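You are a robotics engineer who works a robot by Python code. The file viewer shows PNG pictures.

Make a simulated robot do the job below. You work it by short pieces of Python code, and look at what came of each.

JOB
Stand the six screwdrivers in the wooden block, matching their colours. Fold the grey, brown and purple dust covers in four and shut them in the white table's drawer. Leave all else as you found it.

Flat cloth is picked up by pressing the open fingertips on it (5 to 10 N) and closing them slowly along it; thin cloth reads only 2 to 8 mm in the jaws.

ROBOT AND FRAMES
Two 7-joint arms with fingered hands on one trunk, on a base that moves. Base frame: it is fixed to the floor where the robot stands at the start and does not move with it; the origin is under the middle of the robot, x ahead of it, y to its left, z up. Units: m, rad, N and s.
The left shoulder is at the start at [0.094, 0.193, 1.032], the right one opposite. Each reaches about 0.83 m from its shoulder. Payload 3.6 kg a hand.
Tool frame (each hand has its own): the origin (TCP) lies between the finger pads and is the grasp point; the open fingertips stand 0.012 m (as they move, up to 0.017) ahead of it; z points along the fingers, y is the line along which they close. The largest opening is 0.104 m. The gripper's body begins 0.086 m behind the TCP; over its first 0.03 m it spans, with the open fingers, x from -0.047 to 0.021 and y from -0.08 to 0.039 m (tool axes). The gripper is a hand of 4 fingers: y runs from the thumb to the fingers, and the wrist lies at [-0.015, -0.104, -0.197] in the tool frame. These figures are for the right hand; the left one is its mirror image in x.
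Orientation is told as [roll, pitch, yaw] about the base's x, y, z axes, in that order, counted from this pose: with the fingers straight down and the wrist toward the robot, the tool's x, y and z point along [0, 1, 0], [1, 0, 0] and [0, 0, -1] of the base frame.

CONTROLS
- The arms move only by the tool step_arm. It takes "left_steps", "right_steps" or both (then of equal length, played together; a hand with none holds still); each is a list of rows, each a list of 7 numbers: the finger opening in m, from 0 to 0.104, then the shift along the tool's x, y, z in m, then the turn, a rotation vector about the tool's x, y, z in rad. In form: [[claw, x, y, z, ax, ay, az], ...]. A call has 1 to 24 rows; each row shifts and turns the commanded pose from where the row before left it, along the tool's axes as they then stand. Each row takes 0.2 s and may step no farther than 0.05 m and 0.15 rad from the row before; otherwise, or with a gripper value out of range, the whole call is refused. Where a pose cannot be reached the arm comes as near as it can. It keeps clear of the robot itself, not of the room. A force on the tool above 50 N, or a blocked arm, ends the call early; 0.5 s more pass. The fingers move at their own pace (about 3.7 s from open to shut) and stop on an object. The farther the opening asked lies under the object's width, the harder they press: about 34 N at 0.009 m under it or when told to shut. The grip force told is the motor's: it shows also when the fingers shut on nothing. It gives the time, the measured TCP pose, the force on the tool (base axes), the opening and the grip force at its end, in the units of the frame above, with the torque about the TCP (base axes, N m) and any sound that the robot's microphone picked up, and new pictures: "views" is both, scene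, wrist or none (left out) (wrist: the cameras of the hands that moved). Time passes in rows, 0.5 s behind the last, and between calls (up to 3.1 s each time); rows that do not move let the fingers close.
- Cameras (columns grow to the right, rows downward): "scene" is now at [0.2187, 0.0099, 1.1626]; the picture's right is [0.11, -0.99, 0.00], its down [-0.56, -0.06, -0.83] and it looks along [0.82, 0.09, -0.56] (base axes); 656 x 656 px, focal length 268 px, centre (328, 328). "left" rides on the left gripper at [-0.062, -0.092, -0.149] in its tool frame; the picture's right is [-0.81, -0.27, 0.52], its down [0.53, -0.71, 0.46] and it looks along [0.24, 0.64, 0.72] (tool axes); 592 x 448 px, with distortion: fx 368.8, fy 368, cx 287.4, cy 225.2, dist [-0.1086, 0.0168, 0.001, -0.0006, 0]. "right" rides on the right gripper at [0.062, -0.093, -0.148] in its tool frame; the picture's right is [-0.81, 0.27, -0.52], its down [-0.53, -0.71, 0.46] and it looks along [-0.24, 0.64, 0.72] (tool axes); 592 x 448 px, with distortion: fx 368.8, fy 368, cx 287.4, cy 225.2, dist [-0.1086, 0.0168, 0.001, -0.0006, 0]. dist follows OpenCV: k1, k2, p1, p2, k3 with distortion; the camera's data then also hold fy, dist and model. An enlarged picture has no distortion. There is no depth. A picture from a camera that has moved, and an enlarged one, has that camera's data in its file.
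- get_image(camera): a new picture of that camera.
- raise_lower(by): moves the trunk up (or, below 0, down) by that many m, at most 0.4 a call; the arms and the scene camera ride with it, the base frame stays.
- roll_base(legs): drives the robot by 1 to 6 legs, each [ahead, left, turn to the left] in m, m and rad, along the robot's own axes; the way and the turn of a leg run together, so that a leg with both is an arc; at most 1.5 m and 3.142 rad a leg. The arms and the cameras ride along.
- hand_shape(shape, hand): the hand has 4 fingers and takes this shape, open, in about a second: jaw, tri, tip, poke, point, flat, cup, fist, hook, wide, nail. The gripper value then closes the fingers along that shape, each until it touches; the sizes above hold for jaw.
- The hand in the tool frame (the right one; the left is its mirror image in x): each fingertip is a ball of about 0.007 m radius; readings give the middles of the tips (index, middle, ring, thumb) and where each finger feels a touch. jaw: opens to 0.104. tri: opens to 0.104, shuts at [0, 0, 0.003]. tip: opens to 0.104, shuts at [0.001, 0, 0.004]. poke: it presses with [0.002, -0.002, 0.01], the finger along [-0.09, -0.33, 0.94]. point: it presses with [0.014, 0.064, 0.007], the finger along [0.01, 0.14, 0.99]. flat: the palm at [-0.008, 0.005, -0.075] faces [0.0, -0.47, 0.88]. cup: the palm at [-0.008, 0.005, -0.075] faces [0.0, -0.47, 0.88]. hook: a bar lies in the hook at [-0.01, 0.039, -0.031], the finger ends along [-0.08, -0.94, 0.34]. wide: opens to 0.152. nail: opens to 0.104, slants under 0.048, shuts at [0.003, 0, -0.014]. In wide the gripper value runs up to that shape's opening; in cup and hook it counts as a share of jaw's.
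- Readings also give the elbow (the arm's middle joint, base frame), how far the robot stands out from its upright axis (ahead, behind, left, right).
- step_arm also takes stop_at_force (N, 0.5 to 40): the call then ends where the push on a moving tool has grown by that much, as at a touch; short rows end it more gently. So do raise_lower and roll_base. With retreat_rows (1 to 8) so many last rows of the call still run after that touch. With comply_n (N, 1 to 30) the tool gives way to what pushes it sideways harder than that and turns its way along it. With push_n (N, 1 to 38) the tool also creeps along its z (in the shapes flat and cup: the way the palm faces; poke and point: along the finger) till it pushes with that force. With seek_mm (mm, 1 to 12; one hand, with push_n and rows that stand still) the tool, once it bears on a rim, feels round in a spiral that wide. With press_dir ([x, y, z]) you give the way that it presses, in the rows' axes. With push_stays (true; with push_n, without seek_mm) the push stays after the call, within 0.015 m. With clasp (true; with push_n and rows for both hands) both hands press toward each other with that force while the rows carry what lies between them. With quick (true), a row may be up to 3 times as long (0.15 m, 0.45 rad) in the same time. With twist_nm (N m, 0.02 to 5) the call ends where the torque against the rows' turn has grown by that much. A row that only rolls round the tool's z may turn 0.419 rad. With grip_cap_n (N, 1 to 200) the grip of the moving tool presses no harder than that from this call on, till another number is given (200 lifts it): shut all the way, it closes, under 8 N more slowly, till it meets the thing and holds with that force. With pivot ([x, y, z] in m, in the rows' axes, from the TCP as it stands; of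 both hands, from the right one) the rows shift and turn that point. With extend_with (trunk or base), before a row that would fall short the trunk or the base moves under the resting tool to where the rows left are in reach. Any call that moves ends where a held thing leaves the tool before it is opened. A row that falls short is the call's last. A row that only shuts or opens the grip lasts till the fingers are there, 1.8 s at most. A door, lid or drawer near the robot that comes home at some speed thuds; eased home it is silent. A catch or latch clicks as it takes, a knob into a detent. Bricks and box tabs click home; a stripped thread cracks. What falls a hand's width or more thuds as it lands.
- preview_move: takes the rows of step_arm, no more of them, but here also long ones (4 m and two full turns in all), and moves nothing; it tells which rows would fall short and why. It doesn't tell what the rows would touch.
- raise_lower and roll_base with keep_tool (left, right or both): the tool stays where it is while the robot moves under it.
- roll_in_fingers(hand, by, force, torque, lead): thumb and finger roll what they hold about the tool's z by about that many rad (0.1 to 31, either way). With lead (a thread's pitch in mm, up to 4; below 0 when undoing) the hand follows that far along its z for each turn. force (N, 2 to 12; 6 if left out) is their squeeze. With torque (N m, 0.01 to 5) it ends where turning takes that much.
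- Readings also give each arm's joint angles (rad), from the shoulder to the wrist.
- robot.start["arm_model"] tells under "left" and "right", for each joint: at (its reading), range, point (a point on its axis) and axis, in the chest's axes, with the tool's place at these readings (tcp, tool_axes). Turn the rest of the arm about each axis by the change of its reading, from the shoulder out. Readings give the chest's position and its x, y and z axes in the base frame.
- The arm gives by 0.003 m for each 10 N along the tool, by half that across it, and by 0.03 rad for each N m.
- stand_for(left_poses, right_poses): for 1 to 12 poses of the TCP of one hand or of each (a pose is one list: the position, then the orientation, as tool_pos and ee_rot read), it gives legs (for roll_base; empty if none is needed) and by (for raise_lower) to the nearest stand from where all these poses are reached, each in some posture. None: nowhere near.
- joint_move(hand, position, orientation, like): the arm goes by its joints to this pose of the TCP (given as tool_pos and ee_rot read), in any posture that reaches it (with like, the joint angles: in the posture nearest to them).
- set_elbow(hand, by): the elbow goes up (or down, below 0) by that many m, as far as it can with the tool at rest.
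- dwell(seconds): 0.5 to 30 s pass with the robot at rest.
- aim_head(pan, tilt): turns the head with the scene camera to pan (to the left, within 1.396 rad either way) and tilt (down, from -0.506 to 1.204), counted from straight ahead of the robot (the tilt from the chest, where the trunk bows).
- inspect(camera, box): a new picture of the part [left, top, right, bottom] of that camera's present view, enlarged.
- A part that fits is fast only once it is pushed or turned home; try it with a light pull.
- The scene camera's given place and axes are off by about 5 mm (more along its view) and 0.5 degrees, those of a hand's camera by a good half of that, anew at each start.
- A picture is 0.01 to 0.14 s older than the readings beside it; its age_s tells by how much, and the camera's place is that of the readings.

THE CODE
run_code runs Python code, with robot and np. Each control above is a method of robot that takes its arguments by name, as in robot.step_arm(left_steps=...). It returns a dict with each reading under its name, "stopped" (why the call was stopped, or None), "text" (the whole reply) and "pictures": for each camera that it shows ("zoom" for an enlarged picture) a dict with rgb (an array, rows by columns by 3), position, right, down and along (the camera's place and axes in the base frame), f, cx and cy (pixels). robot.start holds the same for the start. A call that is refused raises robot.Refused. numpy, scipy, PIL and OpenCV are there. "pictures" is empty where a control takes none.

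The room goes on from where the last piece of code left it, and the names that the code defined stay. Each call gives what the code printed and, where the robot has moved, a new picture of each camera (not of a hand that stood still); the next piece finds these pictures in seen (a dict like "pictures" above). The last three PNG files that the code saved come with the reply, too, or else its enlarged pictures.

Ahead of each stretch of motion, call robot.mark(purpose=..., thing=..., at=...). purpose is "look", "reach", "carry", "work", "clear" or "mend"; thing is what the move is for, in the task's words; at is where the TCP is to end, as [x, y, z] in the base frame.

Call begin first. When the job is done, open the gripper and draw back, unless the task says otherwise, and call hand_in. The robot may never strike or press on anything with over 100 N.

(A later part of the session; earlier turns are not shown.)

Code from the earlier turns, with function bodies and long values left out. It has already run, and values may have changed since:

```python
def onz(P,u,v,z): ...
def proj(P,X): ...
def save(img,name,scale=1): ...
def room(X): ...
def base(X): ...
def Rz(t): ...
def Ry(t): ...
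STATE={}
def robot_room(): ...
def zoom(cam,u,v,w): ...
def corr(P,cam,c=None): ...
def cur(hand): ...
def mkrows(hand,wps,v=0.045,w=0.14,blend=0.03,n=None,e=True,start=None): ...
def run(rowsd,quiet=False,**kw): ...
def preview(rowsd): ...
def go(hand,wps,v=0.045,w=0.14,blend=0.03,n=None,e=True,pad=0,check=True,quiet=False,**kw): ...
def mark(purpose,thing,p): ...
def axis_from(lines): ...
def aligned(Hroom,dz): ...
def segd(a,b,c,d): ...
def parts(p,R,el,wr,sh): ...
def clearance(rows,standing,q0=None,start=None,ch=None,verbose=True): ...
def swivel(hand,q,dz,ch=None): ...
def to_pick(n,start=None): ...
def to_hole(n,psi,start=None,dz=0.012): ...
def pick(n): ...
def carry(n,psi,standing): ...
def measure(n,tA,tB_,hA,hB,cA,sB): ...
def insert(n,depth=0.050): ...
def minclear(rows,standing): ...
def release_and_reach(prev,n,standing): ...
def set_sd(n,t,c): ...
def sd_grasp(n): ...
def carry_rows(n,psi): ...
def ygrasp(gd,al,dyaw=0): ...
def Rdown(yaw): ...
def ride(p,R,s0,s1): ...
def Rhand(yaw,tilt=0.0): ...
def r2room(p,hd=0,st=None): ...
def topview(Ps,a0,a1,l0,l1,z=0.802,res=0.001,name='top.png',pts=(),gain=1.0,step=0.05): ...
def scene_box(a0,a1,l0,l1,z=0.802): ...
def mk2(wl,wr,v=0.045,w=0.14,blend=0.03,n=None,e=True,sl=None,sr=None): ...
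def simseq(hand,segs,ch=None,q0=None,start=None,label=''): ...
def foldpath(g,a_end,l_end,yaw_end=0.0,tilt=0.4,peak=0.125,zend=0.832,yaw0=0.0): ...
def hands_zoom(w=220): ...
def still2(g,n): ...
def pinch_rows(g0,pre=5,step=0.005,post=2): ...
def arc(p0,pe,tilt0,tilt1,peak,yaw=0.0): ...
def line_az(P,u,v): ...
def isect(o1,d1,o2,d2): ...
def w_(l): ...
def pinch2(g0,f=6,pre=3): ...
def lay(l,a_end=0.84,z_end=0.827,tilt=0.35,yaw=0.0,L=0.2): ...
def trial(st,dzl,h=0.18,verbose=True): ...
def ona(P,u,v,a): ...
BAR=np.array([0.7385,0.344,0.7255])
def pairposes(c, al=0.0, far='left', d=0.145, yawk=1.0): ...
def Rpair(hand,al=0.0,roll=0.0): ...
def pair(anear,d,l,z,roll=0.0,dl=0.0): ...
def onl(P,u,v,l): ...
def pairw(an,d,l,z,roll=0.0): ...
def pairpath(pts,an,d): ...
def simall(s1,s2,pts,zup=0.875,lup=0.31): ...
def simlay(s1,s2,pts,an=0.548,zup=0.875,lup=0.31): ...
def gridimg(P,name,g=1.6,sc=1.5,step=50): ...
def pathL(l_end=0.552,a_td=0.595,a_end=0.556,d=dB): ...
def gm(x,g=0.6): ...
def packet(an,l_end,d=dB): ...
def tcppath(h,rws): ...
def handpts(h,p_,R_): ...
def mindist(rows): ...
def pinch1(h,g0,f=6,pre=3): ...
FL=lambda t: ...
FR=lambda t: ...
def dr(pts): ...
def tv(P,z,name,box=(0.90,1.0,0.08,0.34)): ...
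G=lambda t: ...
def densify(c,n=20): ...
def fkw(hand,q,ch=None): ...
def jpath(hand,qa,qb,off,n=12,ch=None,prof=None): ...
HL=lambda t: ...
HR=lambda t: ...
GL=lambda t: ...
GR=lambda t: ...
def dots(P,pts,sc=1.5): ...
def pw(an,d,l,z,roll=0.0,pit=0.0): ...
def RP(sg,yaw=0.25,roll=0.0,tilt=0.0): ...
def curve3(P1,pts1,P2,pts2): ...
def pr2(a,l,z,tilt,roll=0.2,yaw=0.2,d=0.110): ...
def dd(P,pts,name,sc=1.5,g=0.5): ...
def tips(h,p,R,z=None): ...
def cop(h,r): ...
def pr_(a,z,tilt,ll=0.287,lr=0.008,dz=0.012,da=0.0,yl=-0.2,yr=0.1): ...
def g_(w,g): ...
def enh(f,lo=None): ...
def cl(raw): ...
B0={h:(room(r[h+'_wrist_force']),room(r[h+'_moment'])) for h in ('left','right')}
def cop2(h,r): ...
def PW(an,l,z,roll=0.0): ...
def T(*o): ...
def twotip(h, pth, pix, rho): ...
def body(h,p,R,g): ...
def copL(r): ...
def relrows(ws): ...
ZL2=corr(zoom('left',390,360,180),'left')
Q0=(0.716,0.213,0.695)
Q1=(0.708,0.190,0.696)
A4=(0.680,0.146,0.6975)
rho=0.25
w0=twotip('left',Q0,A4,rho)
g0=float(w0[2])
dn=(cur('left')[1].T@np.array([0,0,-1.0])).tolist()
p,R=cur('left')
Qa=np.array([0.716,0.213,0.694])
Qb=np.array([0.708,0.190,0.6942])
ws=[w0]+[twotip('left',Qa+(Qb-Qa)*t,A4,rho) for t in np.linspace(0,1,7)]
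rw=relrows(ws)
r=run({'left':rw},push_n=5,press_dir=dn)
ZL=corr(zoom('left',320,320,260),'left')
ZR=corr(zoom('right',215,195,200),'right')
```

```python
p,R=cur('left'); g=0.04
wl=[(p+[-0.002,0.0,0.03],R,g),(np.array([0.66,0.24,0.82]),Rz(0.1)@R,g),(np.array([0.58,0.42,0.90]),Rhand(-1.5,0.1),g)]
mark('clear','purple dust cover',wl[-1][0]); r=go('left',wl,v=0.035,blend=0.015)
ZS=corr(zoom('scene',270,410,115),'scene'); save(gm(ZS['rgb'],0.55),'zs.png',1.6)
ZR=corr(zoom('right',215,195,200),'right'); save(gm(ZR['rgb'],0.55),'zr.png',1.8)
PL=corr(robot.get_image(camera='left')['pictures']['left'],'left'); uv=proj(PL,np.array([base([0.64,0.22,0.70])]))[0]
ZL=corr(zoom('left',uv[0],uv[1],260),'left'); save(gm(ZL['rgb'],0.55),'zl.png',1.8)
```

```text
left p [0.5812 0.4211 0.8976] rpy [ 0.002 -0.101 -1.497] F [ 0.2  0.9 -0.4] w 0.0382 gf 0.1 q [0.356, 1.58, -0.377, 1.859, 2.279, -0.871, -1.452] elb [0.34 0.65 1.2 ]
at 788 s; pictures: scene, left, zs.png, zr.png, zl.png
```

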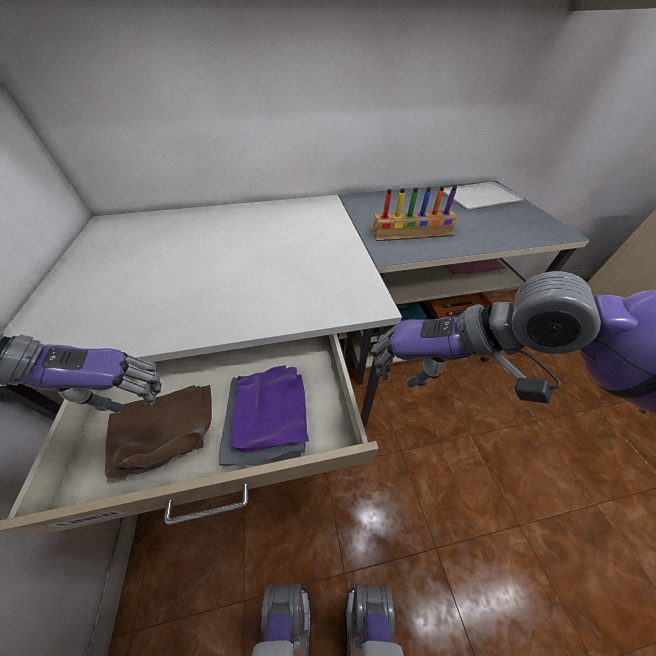

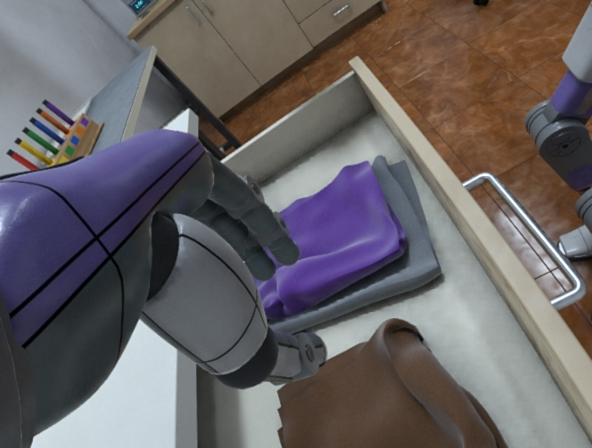

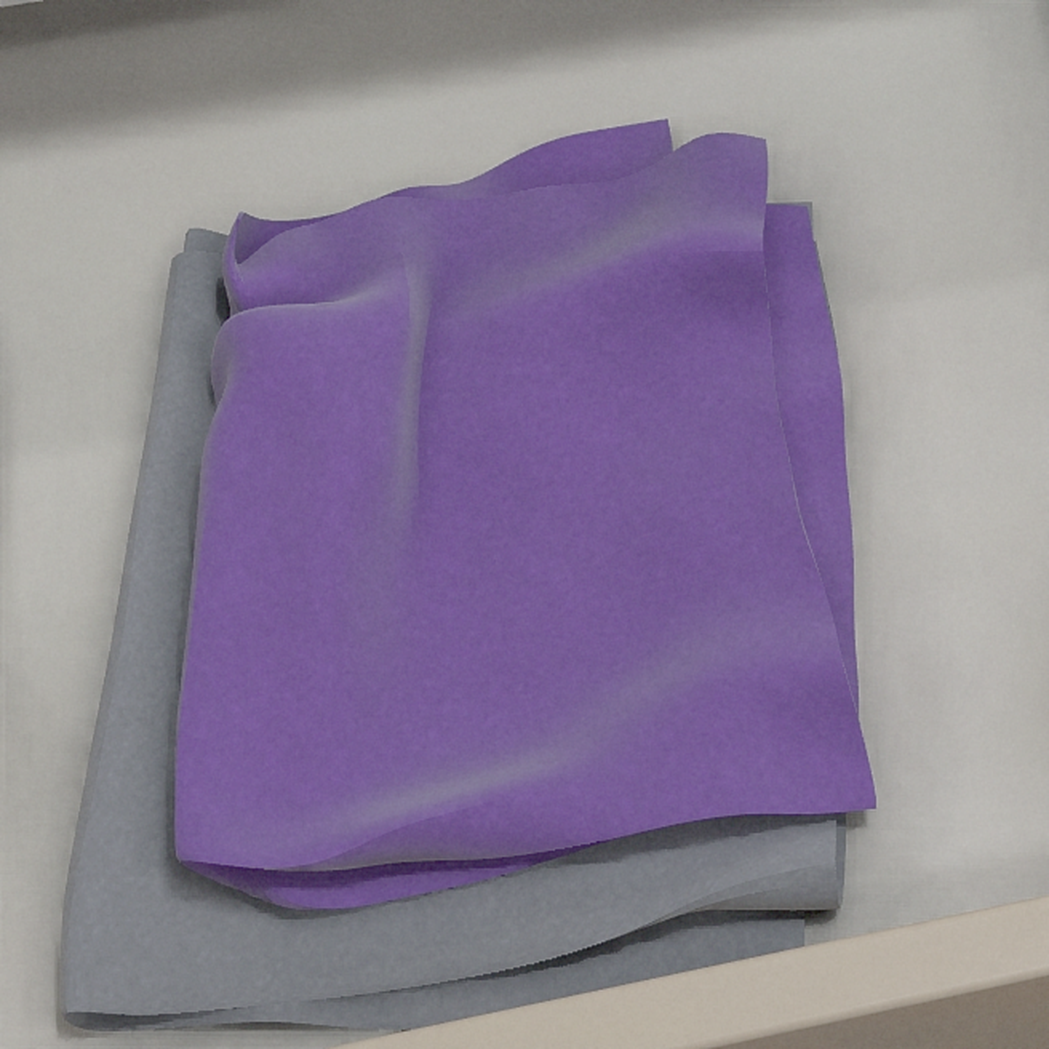

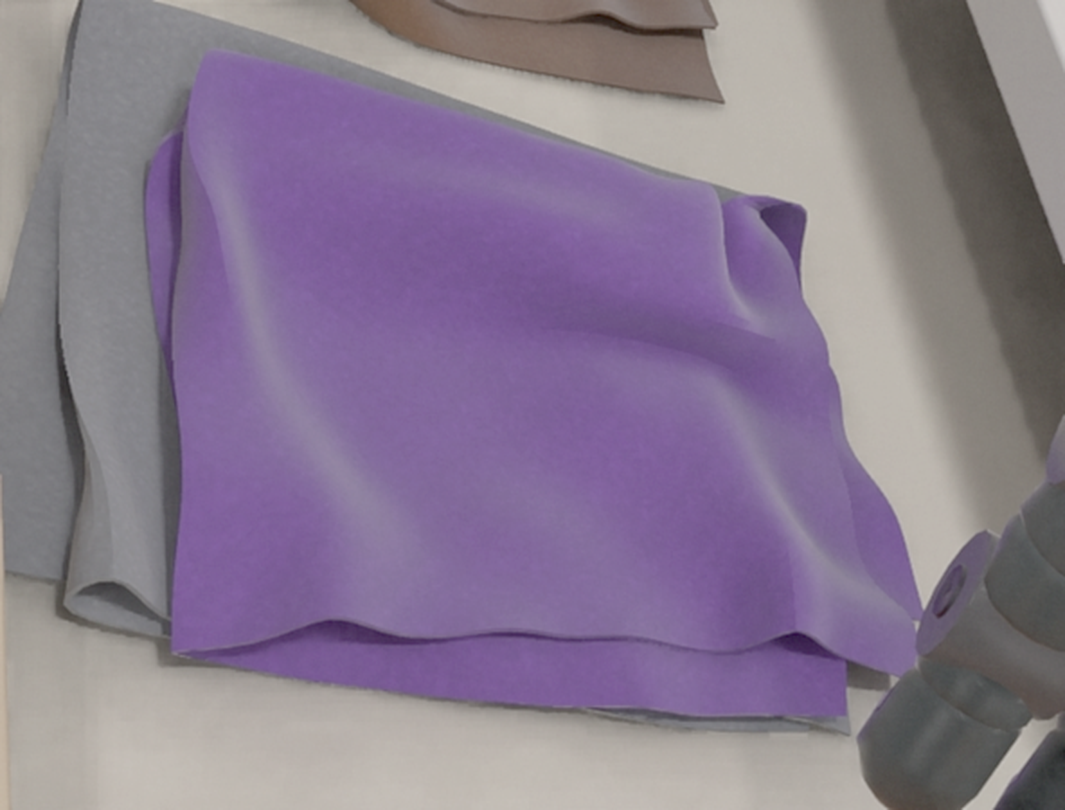

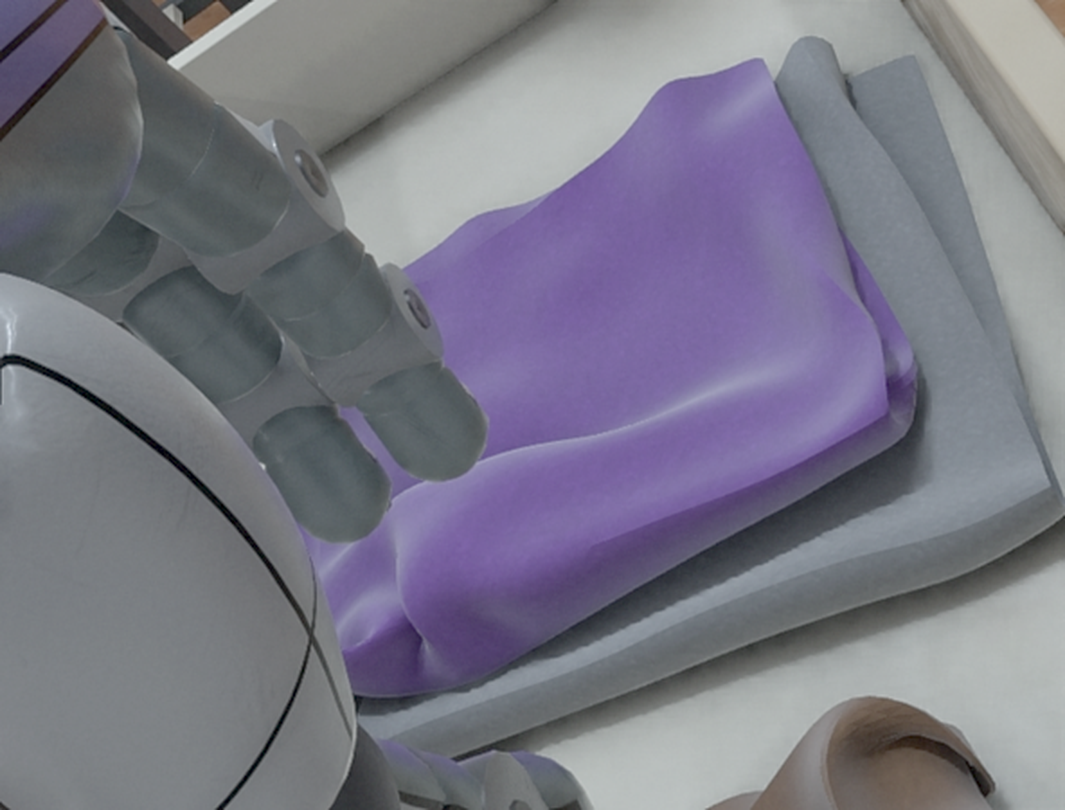

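```python
c4=room(onz(ZS,667/1.6,120/1.6,0.693)); c1=room(onz(ZS,767/1.6,139/1.6,0.70)); c2=T((ZR,847/1.8,716/1.8),(ZS,807/1.6,206/1.6))[0]
print(c4.round(3),c1.round(3),c2,np.linalg.norm(c4-c2),np.linalg.norm(c4-c1),np.linalg.norm(c1-c2))
print(robot_room())
for l in (0.47,0.49):
    w1=[(np.array([0.49,l,0.87]),GL(0.2)),(np.array([0.41,l,0.835]),GL(0.45)),(np.array([0.402,l,0.775]),GL(0.5)),(np.array([0.412,l,0.728]),GL(0.55))]
    w2=[(np.array([0.44,l,0.726]),GL(0.56)),(np.array([0.62,l,0.722]),GL(0.8)),(np.array([0.728,l,0.721]),GL(0.82))]
    w3=[(np.array([0.762,l,0.721]),GL(0.82))]
    simseq('left',[w1[:2],w1[2:],w2[:2],w2[2:],w3],label=str(l))
```

```text
[0.743 0.173 0.693] [0.726 0.144 0.7  ] [0.698 0.136 0.703] 0.059656588824324404 0.03476017642298742 0.029240601808113553
[ 0.161  0.17  -0.201]
0.47 left [0.41 0.47 0.84] [ 1.45  2.05 -2.16  2.26  2.86 -0.28 -2.92] m 0.00 e 0.001 elb [0.2  0.65 1.26] l[0.64 0.65] zmin 1.26 wr [0.34 0.57 1.02]
0.47 left [0.41 0.47 0.73] [ 2.16  2.12 -2.57  2.    2.67 -0.31 -3.  ] m 0.00 e 0.164 elb [0.17 0.64 1.16] l[0.64 0.65] zmin 1.16 wr [0.38 0.6  0.97]
0.47 left [0.62 0.47 0.72] [ 2.7   2.04 -2.57  1.78  2.71 -0.35 -3.  ] m 0.00 e 0.303 elb [0.23 0.64 1.11] l[0.64 0.65] zmin 1.11 wr [0.51 0.63 1.03]
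0.47 left [0.73 0.47 0.72] [ 2.93  1.95 -2.57  1.66  2.86 -0.4  -3.  ] m 0.00 e 0.413 elb [0.28 0.65 1.12] l[0.64 0.65] zmin 1.11 wr [0.57 0.65 1.09]
0.47 left [0.76 0.47 0.72] [ 2.97  1.88 -2.57  1.62  2.86 -0.37 -3.  ] m 0.00 e 0.443 elb [0.29 0.65 1.13] l[0.65 0.65] zmin 1.13 wr [0.58 0.65 1.12]
0.49 left [0.41 0.49 0.84] [ 1.46  2.07 -2.15  2.2   2.86 -0.36 -2.92] m 0.00 e 0.003 elb [0.2  0.65 1.27] l[0.64 0.65] zmin 1.26 wr [0.34 0.59 1.02]
0.49 left [0.41 0.49 0.73] [ 2.16  2.14 -2.57  1.94  2.66 -0.39 -3.  ] m 0.00 e 0.148 elb [0.17 0.64 1.16] l[0.64 0.65] zmin 1.16 wr [0.37 0.62 0.96]
0.49 left [0.62 0.49 0.72] [ 2.71  2.05 -2.57  1.71  2.7  -0.42 -3.  ] m 0.00 e 0.291 elb [0.23 0.64 1.11] l[0.64 0.65] zmin 1.11 wr [0.51 0.65 1.02]
0.49 left [0.73 0.49 0.72] [ 2.94  1.95 -2.57  1.59  2.86 -0.47 -3.  ] m 0.00 e 0.406 elb [0.28 0.65 1.12] l[0.64 0.65] zmin 1.11 wr [0.57 0.67 1.09]
0.49 left [0.76 0.49 0.72] [ 2.97  1.87 -2.57  1.55  2.86 -0.43 -3.  ] m 0.00 e 0.435 elb [0.29 0.65 1.14] l[0.65 0.65] zmin 1.14 wr [0.58 0.67 1.12]
at 788 s; pictures: none, as the robot has not moved
```

```python
for l in (0.18,0.20,0.22):
  for yaw in (1.57,1.2,0.8):
    G=lambda t:Ry(-t)@Rhand(yaw)
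    w1=[(np.array([0.44,l-0.08,0.88]),G(0.3)),(np.array([0.405,l-0.01,0.82]),G(0.45)),(np.array([0.402,l,0.775]),G(0.5)),(np.array([0.412,l,0.728]),G(0.55))]
    w2=[(np.array([0.44,l,0.726]),G(0.56)),(np.array([0.62,l,0.722]),G(0.8)),(np.array([0.728,l,0.721]),G(0.82)),(np.array([0.762,l,0.721]),G(0.82))]
    simseq('right',[w1,w2[:2],w2[2:]],label='%.2f %.1f'%(l,yaw))
```

```text
0.18 1.6 right [0.41 0.18 0.73] [ 0.74  0.6  -1.53  2.07 -0.03 -0.73 -0.27] m 0.06 e 0.000 elb [ 0.24 -0.2   0.96] l[-0.32 -0.20] zmin 0.96 wr [0.32 0.08 0.9 ]
0.18 1.6 right [0.62 0.18 0.72] [ 1.04  0.37 -1.49  1.53  0.12 -0.38 -0.37] m 0.50 e 0.000 elb [ 0.34 -0.15  0.97] l[-0.19 -0.15] zmin 0.96 wr [0.49 0.08 0.87]
0.18 1.6 right [0.76 0.18 0.72] [ 1.43  0.02 -1.91  0.79  0.54  0.07 -0.28] m 0.42 e 0.000 elb [ 0.44 -0.06  1.04] l[-0.14 -0.06] zmin 0.98 wr [0.63 0.08 0.87]
0.18 1.2 right [0.41 0.18 0.73] [ 0.55  0.6  -1.44  2.04 -0.46 -0.67  0.22] m 0.00 e 0.006 elb [ 0.19 -0.19  0.94] l[-0.32 -0.19] zmin 0.94 wr [0.29 0.08 0.88]
0.18 1.2 right [0.62 0.18 0.72] [ 0.82  0.35 -1.28  1.5  -0.47 -0.3   0.24] m 0.52 e 0.000 elb [ 0.29 -0.13  0.94] l[-0.18 -0.13] zmin 0.94 wr [0.46 0.08 0.84]
0.18 1.2 right [0.76 0.18 0.72] [ 1.09  0.03 -1.23  0.81 -0.41  0.05  0.27] m 0.43 e 0.000 elb [ 0.38 -0.05  0.98] l[-0.13 -0.05] zmin 0.94 wr [0.6  0.08 0.84]
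0.18 0.8 right [0.41 0.18 0.73] [ 0.44  0.56 -1.44  1.98 -0.93 -0.77  0.83] m 0.00 e 0.039 elb [ 0.16 -0.17  0.93] l[-0.32 -0.17] zmin 0.93 wr [0.26 0.09 0.86]
0.18 0.8 right [0.62 0.18 0.72] [ 0.71  0.29 -1.24  1.44 -1.19 -0.43  1.14] m 0.58 e 0.000 elb [ 0.26 -0.11  0.92] l[-0.17 -0.11] zmin 0.92 wr [0.44 0.09 0.81]
0.18 0.8 right [0.76 0.18 0.72] [ 1.06  0.   -1.33  0.77 -1.73 -0.33  1.96] m 0.41 e 0.000 elb [ 0.37 -0.04  0.97] l[-0.10 -0.04] zmin 0.93 wr [0.58 0.09 0.81]
0.20 1.6 right [0.41 0.2  0.73] [ 0.77  0.54 -1.57  2.05 -0.06 -0.77 -0.22] m 0.07 e 0.000 elb [ 0.25 -0.18  0.95] l[-0.32 -0.18] zmin 0.95 wr [0.32 0.1  0.9 ]
0.20 1.6 right [0.62 0.2  0.72] [ 1.05  0.32 -1.51  1.5   0.07 -0.4  -0.32] m 0.52 e 0.000 elb [ 0.35 -0.14  0.97] l[-0.18 -0.14] zmin 0.95 wr [0.49 0.1  0.87]
0.20 1.6 right [0.76 0.2  0.72] [ 1.41 -0.04 -1.91  0.75  0.5   0.05 -0.23] m 0.37 e 0.000 elb [ 0.44 -0.04  1.04] l[-0.13 -0.04] zmin 0.98 wr [0.63 0.1  0.87]
0.20 1.2 right [0.41 0.2  0.73] [ 0.59  0.55 -1.49  2.02 -0.48 -0.72  0.25] m 0.00 e 0.000 elb [ 0.2  -0.17  0.94] l[-0.32 -0.17] zmin 0.94 wr [0.29 0.1  0.88]
0.20 1.2 right [0.62 0.2  0.72] [ 0.84  0.3  -1.32  1.48 -0.52 -0.34  0.3 ] m 0.54 e 0.000 elb [ 0.3  -0.12  0.94] l[-0.17 -0.12] zmin 0.94 wr [0.46 0.1  0.84]
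0.20 1.2 right [0.76 0.2  0.72] [ 1.08 -0.03 -1.2   0.77 -0.5   0.04  0.31] m 0.38 e 0.000 elb [ 0.38 -0.03  0.97] l[-0.11 -0.03] zmin 0.94 wr [0.6  0.1  0.84]
0.20 0.8 right [0.41 0.2  0.73] [ 0.49  0.5  -1.5   1.95 -0.92 -0.83  0.84] m 0.00 e 0.031 elb [ 0.18 -0.16  0.93] l[-0.32 -0.16] zmin 0.93 wr [0.26 0.11 0.86]
0.20 0.8 right [0.62 0.2  0.72] [ 0.75  0.25 -1.32  1.41 -1.17 -0.5   1.15] m 0.61 e 0.000 elb [ 0.28 -0.1   0.92] l[-0.15 -0.10] zmin 0.92 wr [0.44 0.11 0.81]
0.20 0.8 right [0.76 0.2  0.72] [ 1.08 -0.05 -1.38  0.71 -1.67 -0.36  1.94] m 0.35 e 0.000 elb [ 0.38 -0.02  0.97] l[-0.09 -0.02] zmin 0.93 wr [0.58 0.11 0.81]
0.22 1.6 right [0.41 0.22 0.73] [ 0.79  0.47 -1.61  2.01 -0.08 -0.8  -0.18] m 0.09 e 0.000 elb [ 0.26 -0.16  0.94] l[-0.32 -0.16] zmin 0.94 wr [0.32 0.12 0.9 ]
0.22 1.6 right [0.62 0.22 0.72] [ 1.06  0.27 -1.53  1.47  0.03 -0.42 -0.26] m 0.55 e 0.000 elb [ 0.35 -0.12  0.97] l[-0.16 -0.12] zmin 0.95 wr [0.49 0.12 0.87]
0.22 1.6 right [0.76 0.22 0.72] [ 1.4  -0.1  -1.91  0.69  0.46  0.05 -0.18] m 0.30 e 0.000 elb [ 0.44 -0.02  1.04] l[-0.11 -0.02] zmin 0.98 wr [0.63 0.12 0.87]
0.22 1.2 right [0.41 0.22 0.73] [ 0.62  0.49 -1.55  1.98 -0.5  -0.76  0.29] m 0.01 e 0.000 elb [ 0.22 -0.16  0.93] l[-0.32 -0.16] zmin 0.93 wr [0.29 0.12 0.88]
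0.22 1.2 right [0.62 0.22 0.72] [ 0.86  0.25 -1.36  1.45 -0.56 -0.37  0.35] m 0.57 e 0.000 elb [ 0.31 -0.11  0.94] l[-0.16 -0.11] zmin 0.93 wr [0.46 0.12 0.84]
0.22 1.2 right [0.76 0.22 0.72] [ 1.06 -0.09 -1.15  0.71 -0.61  0.05  0.36] m 0.31 e 0.000 elb [ 0.38 -0.01  0.98] l[-0.10 -0.01] zmin 0.94 wr [0.6  0.12 0.84]
0.22 0.8 right [0.41 0.22 0.73] [ 0.53  0.44 -1.56  1.91 -0.91 -0.89  0.85] m 0.00 e 0.022 elb [ 0.19 -0.14  0.92] l[-0.32 -0.14] zmin 0.92 wr [0.26 0.13 0.86]
0.22 0.8 right [0.62 0.22 0.72] [ 0.79  0.21 -1.39  1.37 -1.14 -0.56  1.17] m 0.61 e 0.000 elb [ 0.29 -0.09  0.93] l[-0.14 -0.09] zmin 0.92 wr [0.44 0.13 0.81]
0.22 0.8 right [0.76 0.22 0.72] [ 1.1  -0.12 -1.45  0.64 -1.62 -0.39  1.95] m 0.29 e 0.000 elb [ 0.39 -0.01  0.98] l[-0.08 -0.01] zmin 0.93 wr [0.58 0.13 0.81]
at 788 s; pictures: none, as the robot has not moved
```

```python
l=0.21; G=GR
wr=[(np.array([0.44,l-0.08,0.88]),Ry(-0.3)@Rhand(1.45),0.004),(np.array([0.41,l-0.01,0.82]),G(0.45),0.004),(np.array([0.41,l,0.775]),G(0.5),0.004),(np.array([0.42,l,0.728]),G(0.55),0.004)]
wl=[(np.array([0.56,0.50,0.97]),Rhand(-0.8,0.25),0.06)]
simseq('left',[wl]); simseq('right',[wr])
rows=mk2(wl,wr,v=0.035,blend=0.025); print(mindist(rows)); assert preview(rows)
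mark('reach',"white table's drawer",wr[-1][0])
r=run(rows)
ZS=corr(zoom('scene',250,470,220),'scene'); save(gm(ZS['rgb'],0.7),'zs.png',1.3)
```

```text
left [0.56 0.5  0.97] [ 1.25  2.06 -1.42  2.1   2.86 -0.44 -1.59] m 0.00 e 0.004 elb [0.23 0.65 1.3 ] l[0.64 0.65] zmin 1.25 wr [0.47 0.62 1.14]
 right [0.42 0.21 0.73] [ 0.81  0.5  -1.6   2.02 -0.05 -0.78 -0.19] m 0.06 e 0.000 elb [ 0.26 -0.17  0.95] l[-0.32 -0.17] zmin 0.95 wr [0.33 0.11 0.9 ]
[0.368, 0.348, 0.332, 0.319, 0.311, 0.304, 0.302, 0.304, 0.308, 0.321, 0.335, 0.342]
left p [0.5603 0.4999 0.9694] rpy [-0.005 -0.248 -0.797] F [ 0.   0.4 -0.4] w 0.0577 gf 0.1 q [1.274, 2.053, -1.435, 2.091, 2.833, -0.45, -1.555] elb [0.23 0.65 1.3 ]
right p [0.42   0.21   0.7277] rpy [-0.553 -0.002  1.568] F [ 0.9  0.  -0.6] w 0.002 gf 0.1 q [0.791, 0.501, -1.583, 2.014, -0.052, -0.775, -0.208] elb [ 0.26 -0.17  0.95]
at 791 s; pictures: scene, right, left, zs.png
```

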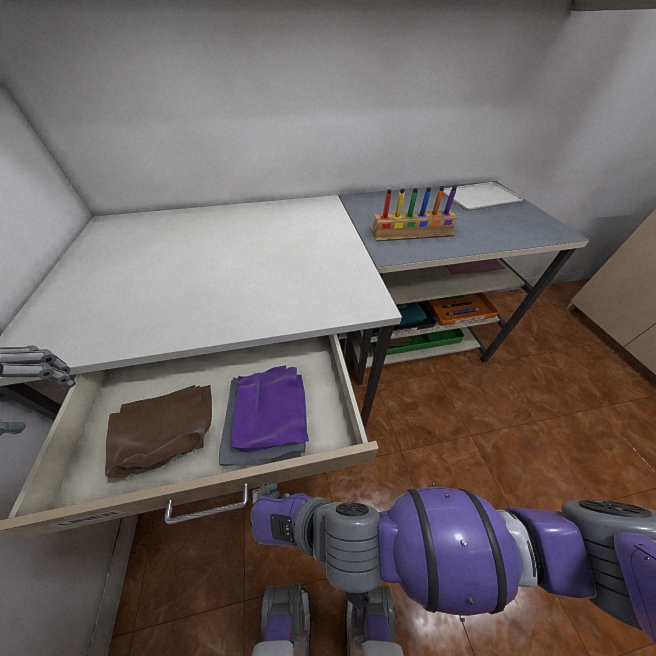

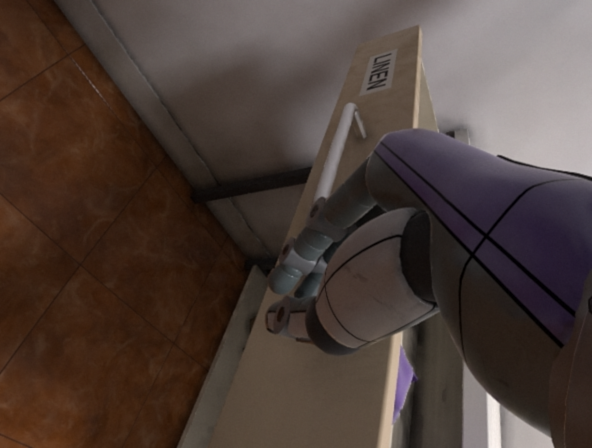

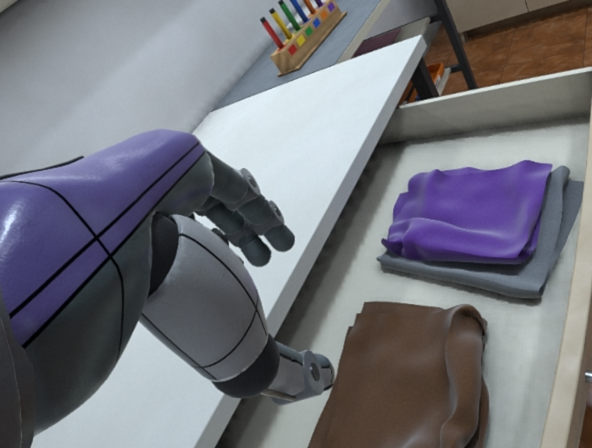

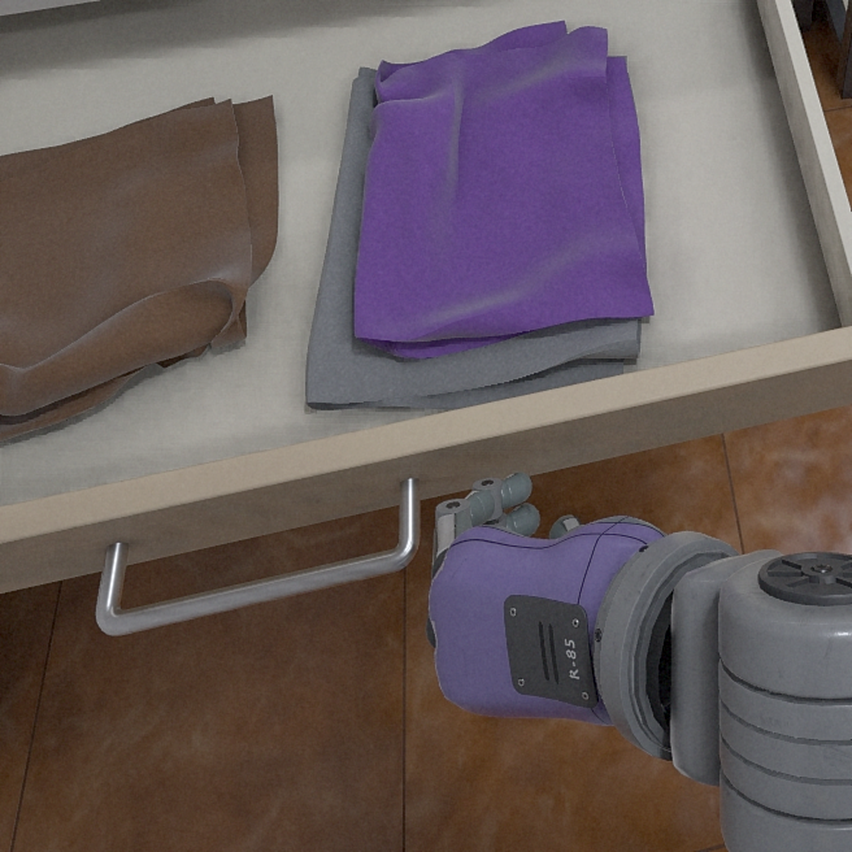

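```python
wr=[(np.array([0.445,l,0.726]),G(0.57),0.004),(np.array([0.62,l,0.722]),G(0.8),0.004),(np.array([0.728,l,0.721]),G(0.82),0.004)]
mark('work',"white table's drawer",[0.752,l,0.721])
r=go('right',wr,v=0.018,blend=0.03)
print(r.get('sound'))
```

```text
right p [0.7212 0.2124 0.72  ] rpy [-0.819 -0.002  1.582] F [-17.   -2.6  -1.6] w 0.002 gf 0.1 q [1.297, 0.077, -1.696, 0.997, 0.358, -0.119, -0.337] elb [ 0.42 -0.07  1.01]
None
at 795 s; pictures: scene, right
```

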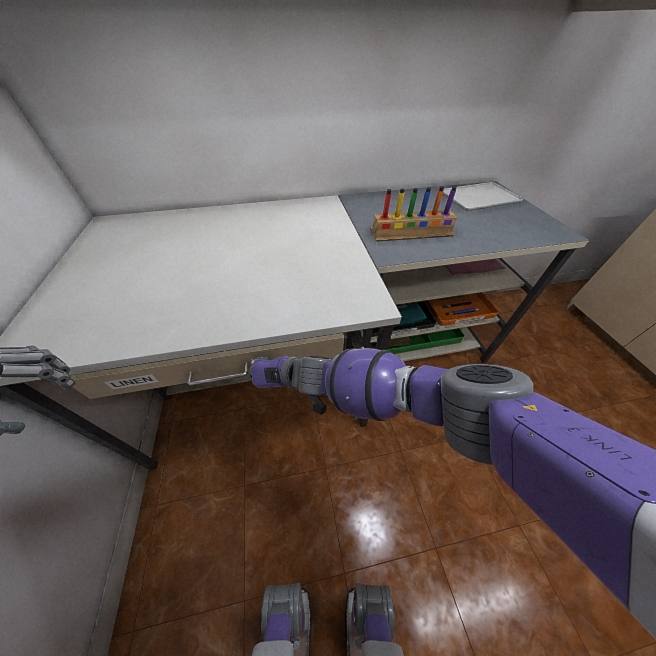

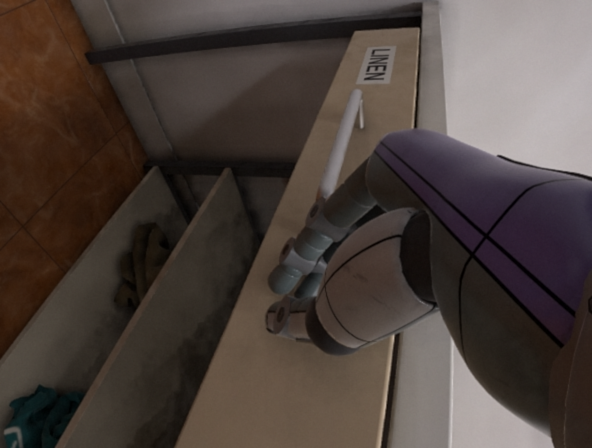

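```python
p,R=cur('right'); st=(G(0.82).T@np.array([0.0025,0,0])).tolist()
r=run({'right':[[0.004]+st+[0,0,0]]*17},stop_at_force=10)
print([ln for ln in r['text'].split('\n') if 'sound' in ln.lower() or 'thud' in ln.lower() or 'click' in ln.lower()])
```

```text
stopped: stopped in row 14 (right hand): the force on the tool changed by as much as was asked; the commanded pose now lies on the row's line, as far along as the tool got {'heard': 'thud', 'stopped in row 14 (right hand)': "the force on the tool changed by as much as was asked; the commanded pose now lies on the row's line, as far along as the tool got"}
right p [0.7466 0.2135 0.7183] rpy [-0.829 -0.005  1.587] F [-14.1  -5.5   1.1] w 0.002 gf 0.0 q [1.361, -0.019, -1.82, 0.801, 0.456, 0.012, -0.302] elb [ 0.43 -0.05  1.03]
['heard: thud']
at 798 s; pictures: scene, right
```

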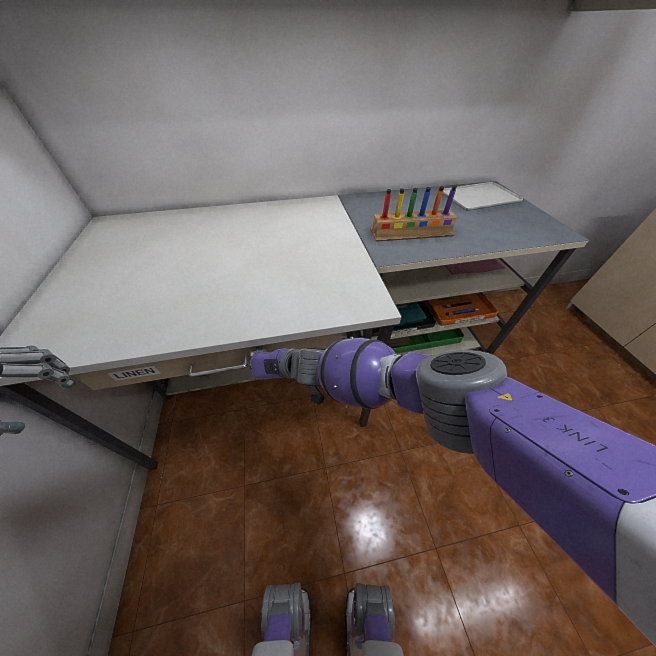

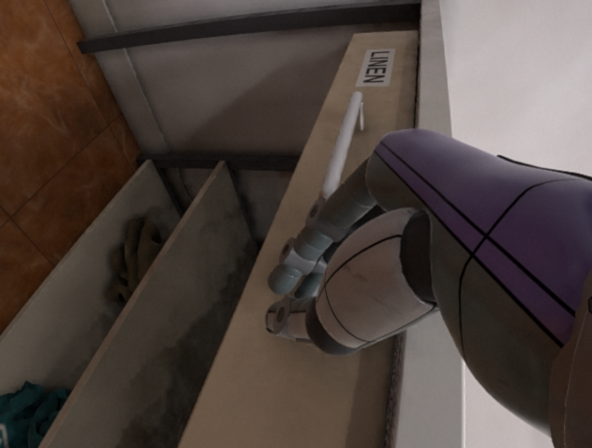

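```python
ZS=corr(zoom('scene',222,368,90),'scene'); ZR=corr(zoom('right',345,150,160),'right')
pts=np.array([base([BAR[0],BAR[1]+dl,BAR[2]]) for dl in np.linspace(-0.06,0.06,7)]) if np.allclose(BAR,[0.7385,0.344,0.7255],atol=0.01) else np.array([base([0.7385,0.344+dl,0.7255]) for dl in np.linspace(-0.06,0.06,7)])
save(dots(ZS,pts,1.3),'a.png',1.0); save(dots(ZR,pts,1.5),'b.png',1.0)
```

```text
at 798 s; pictures: a.png, b.png
```

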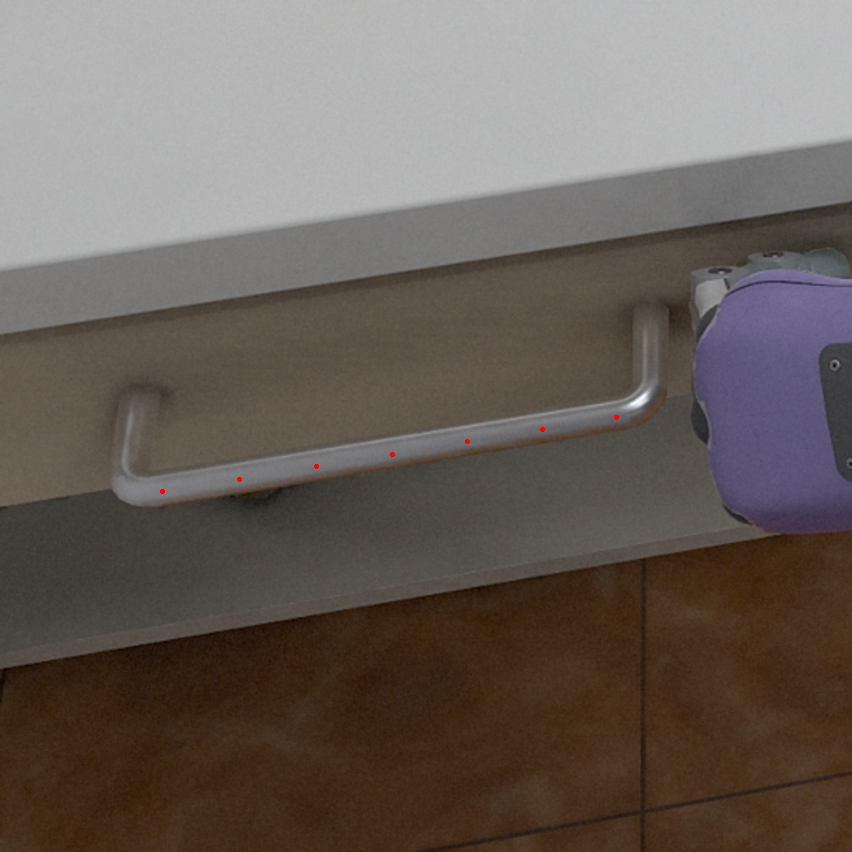

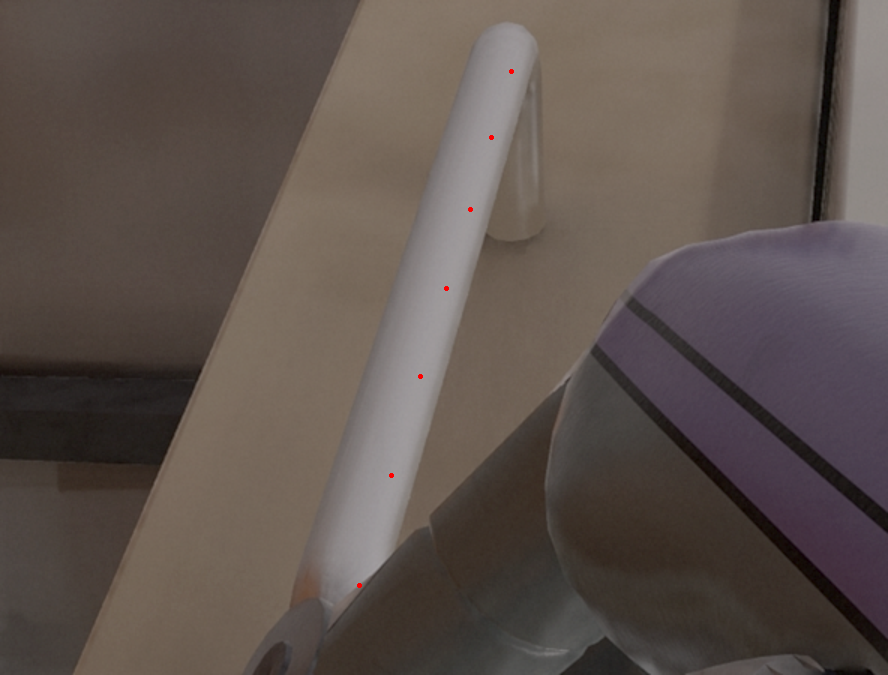

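```python
p,R=cur('right')
wr=[(np.array([0.68,0.205,0.722]),G(0.8),0.004),(np.array([0.60,0.16,0.76]),Ry(-0.65)@Rhand(1.35),0.08),(np.array([0.55,-0.04,0.87]),Rhand(0.7,0.35),0.08)]
pl,Rl=cur('left')
simseq('right',[wr])
rows={'right':mkrows('right',wr,v=0.035,blend=0.025)}
rows['left']=[[0.08,0,0,0,0,0,0]]*len(rows['right'])
assert preview(rows)
mark('clear',"white table's drawer",wr[-1][0]); r=run(rows)
ZS=corr(zoom('scene',222,368,90),'scene'); save(dots(ZS,pts,1.0),'a.png',1.0)
Zb=zoom('scene',450,215,170); save(gm(Zb['rgb'],0.8),'b.png',1.5)
Zt=zoom('scene',210,340,420); save(gm(Zt['rgb'],0.7),'c.png',1.4)
```

```text
right [ 0.55 -0.04  0.87] [ 1.02  1.19 -1.16  2.12  0.95 -0.32  0.08] m 0.39 e 0.000 elb [ 0.21 -0.32  1.11] l[-0.32 -0.07] zmin 0.98 wr [ 0.43 -0.16  1.02]
right p [ 0.5553 -0.0389  0.8728] rpy [ 0.004 -0.339  0.693] F [ 0.9 -0.1 -1. ] w 0.0831 gf 0.1 q [1.068, 1.189, -1.199, 2.119, 0.942, -0.342, 0.112] elb [ 0.22 -0.32  1.11]
left p [0.5603 0.4999 0.9695] rpy [-0.005 -0.248 -0.799] F [ 0.3  0.6 -0.5] w 0.0792 gf 0.1 q [1.272, 2.053, -1.435, 2.091, 2.833, -0.45, -1.557] elb [0.23 0.65 1.3 ]
at 802 s; pictures: scene, right, left, a.png, b.png, c.png
```

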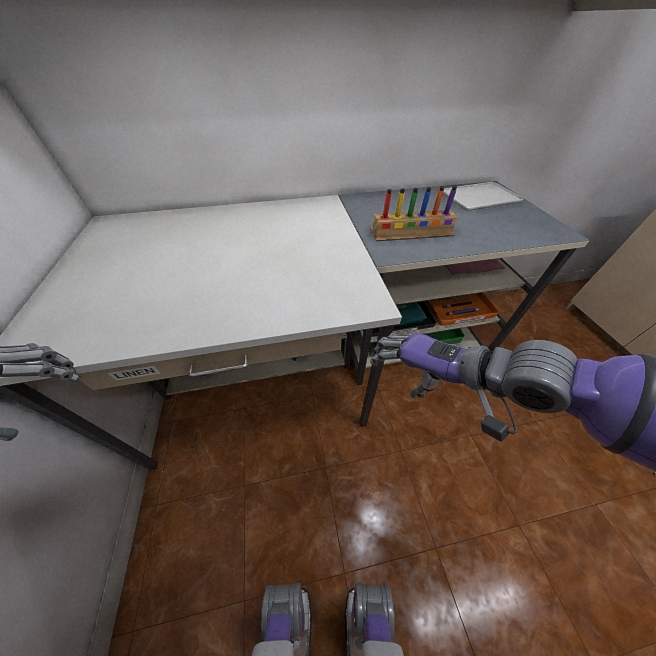

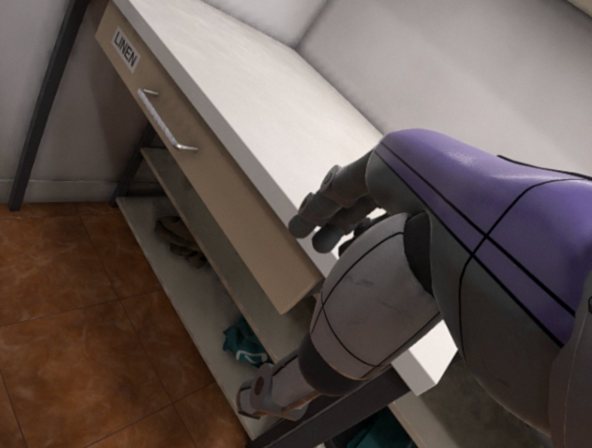

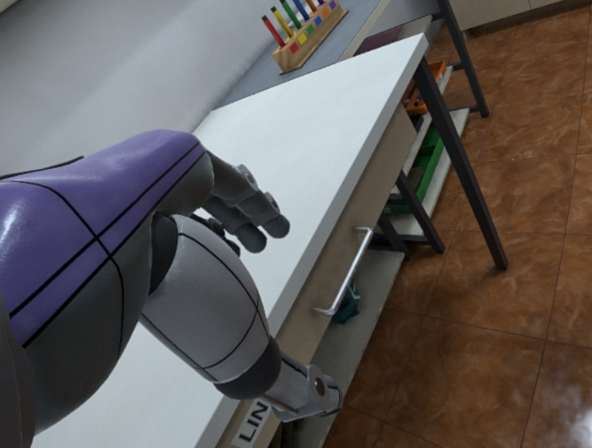

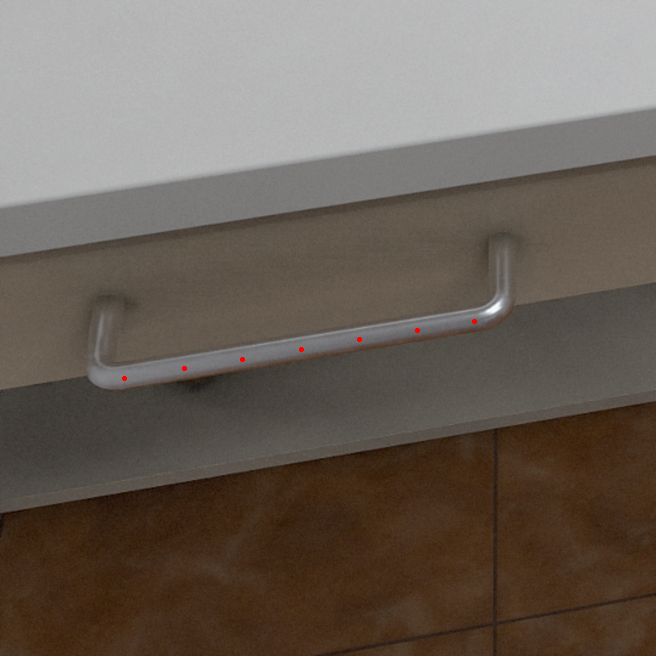

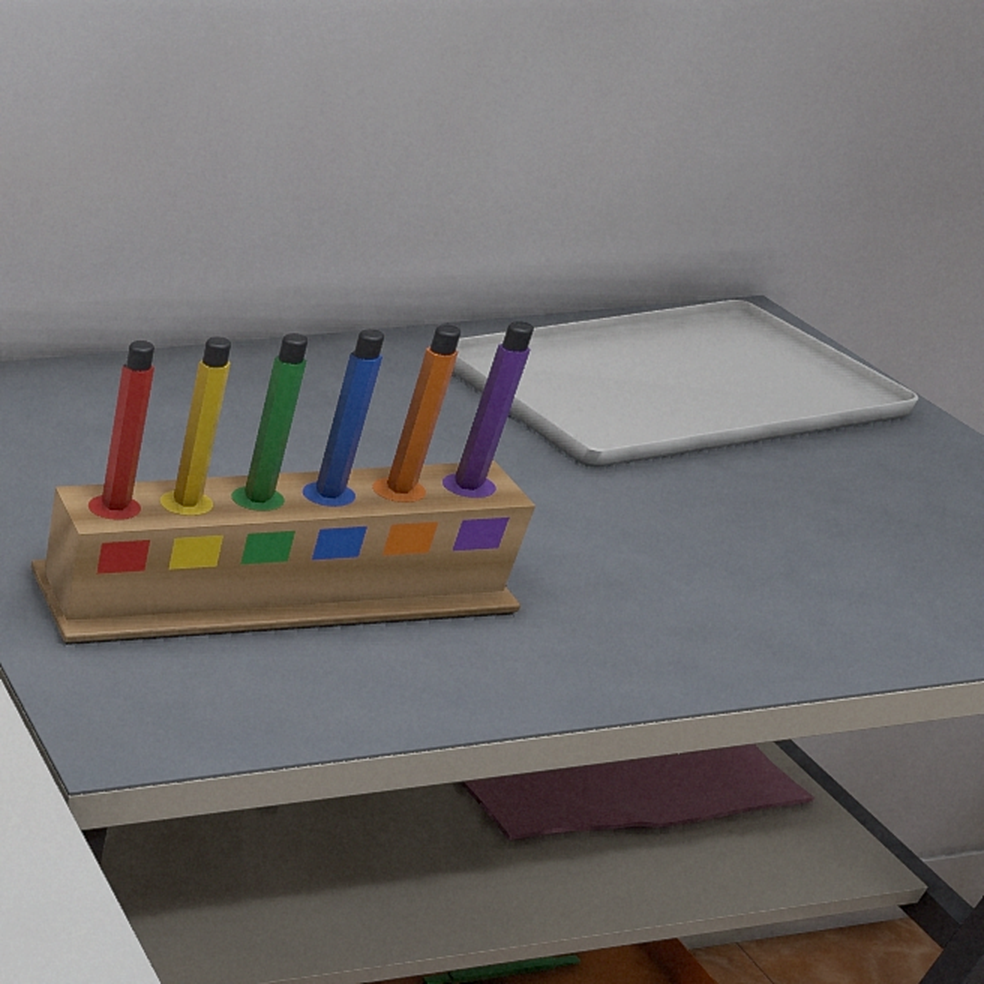

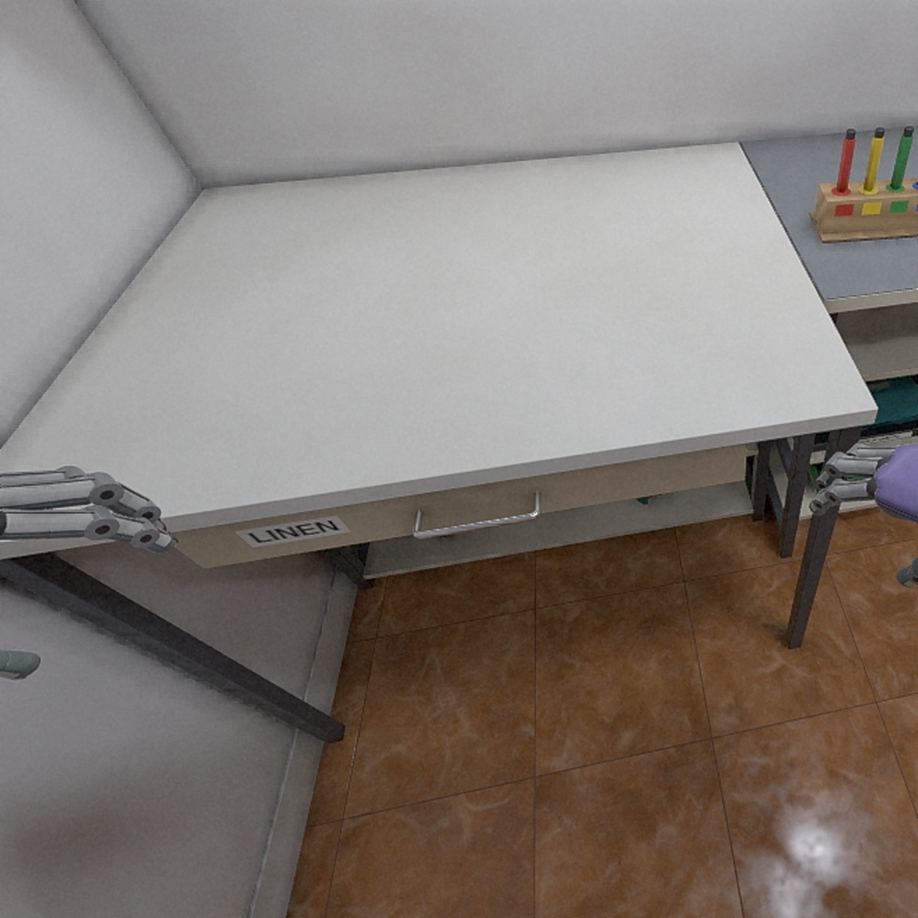

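Request:
hand_in()

```text
Handed in.
```

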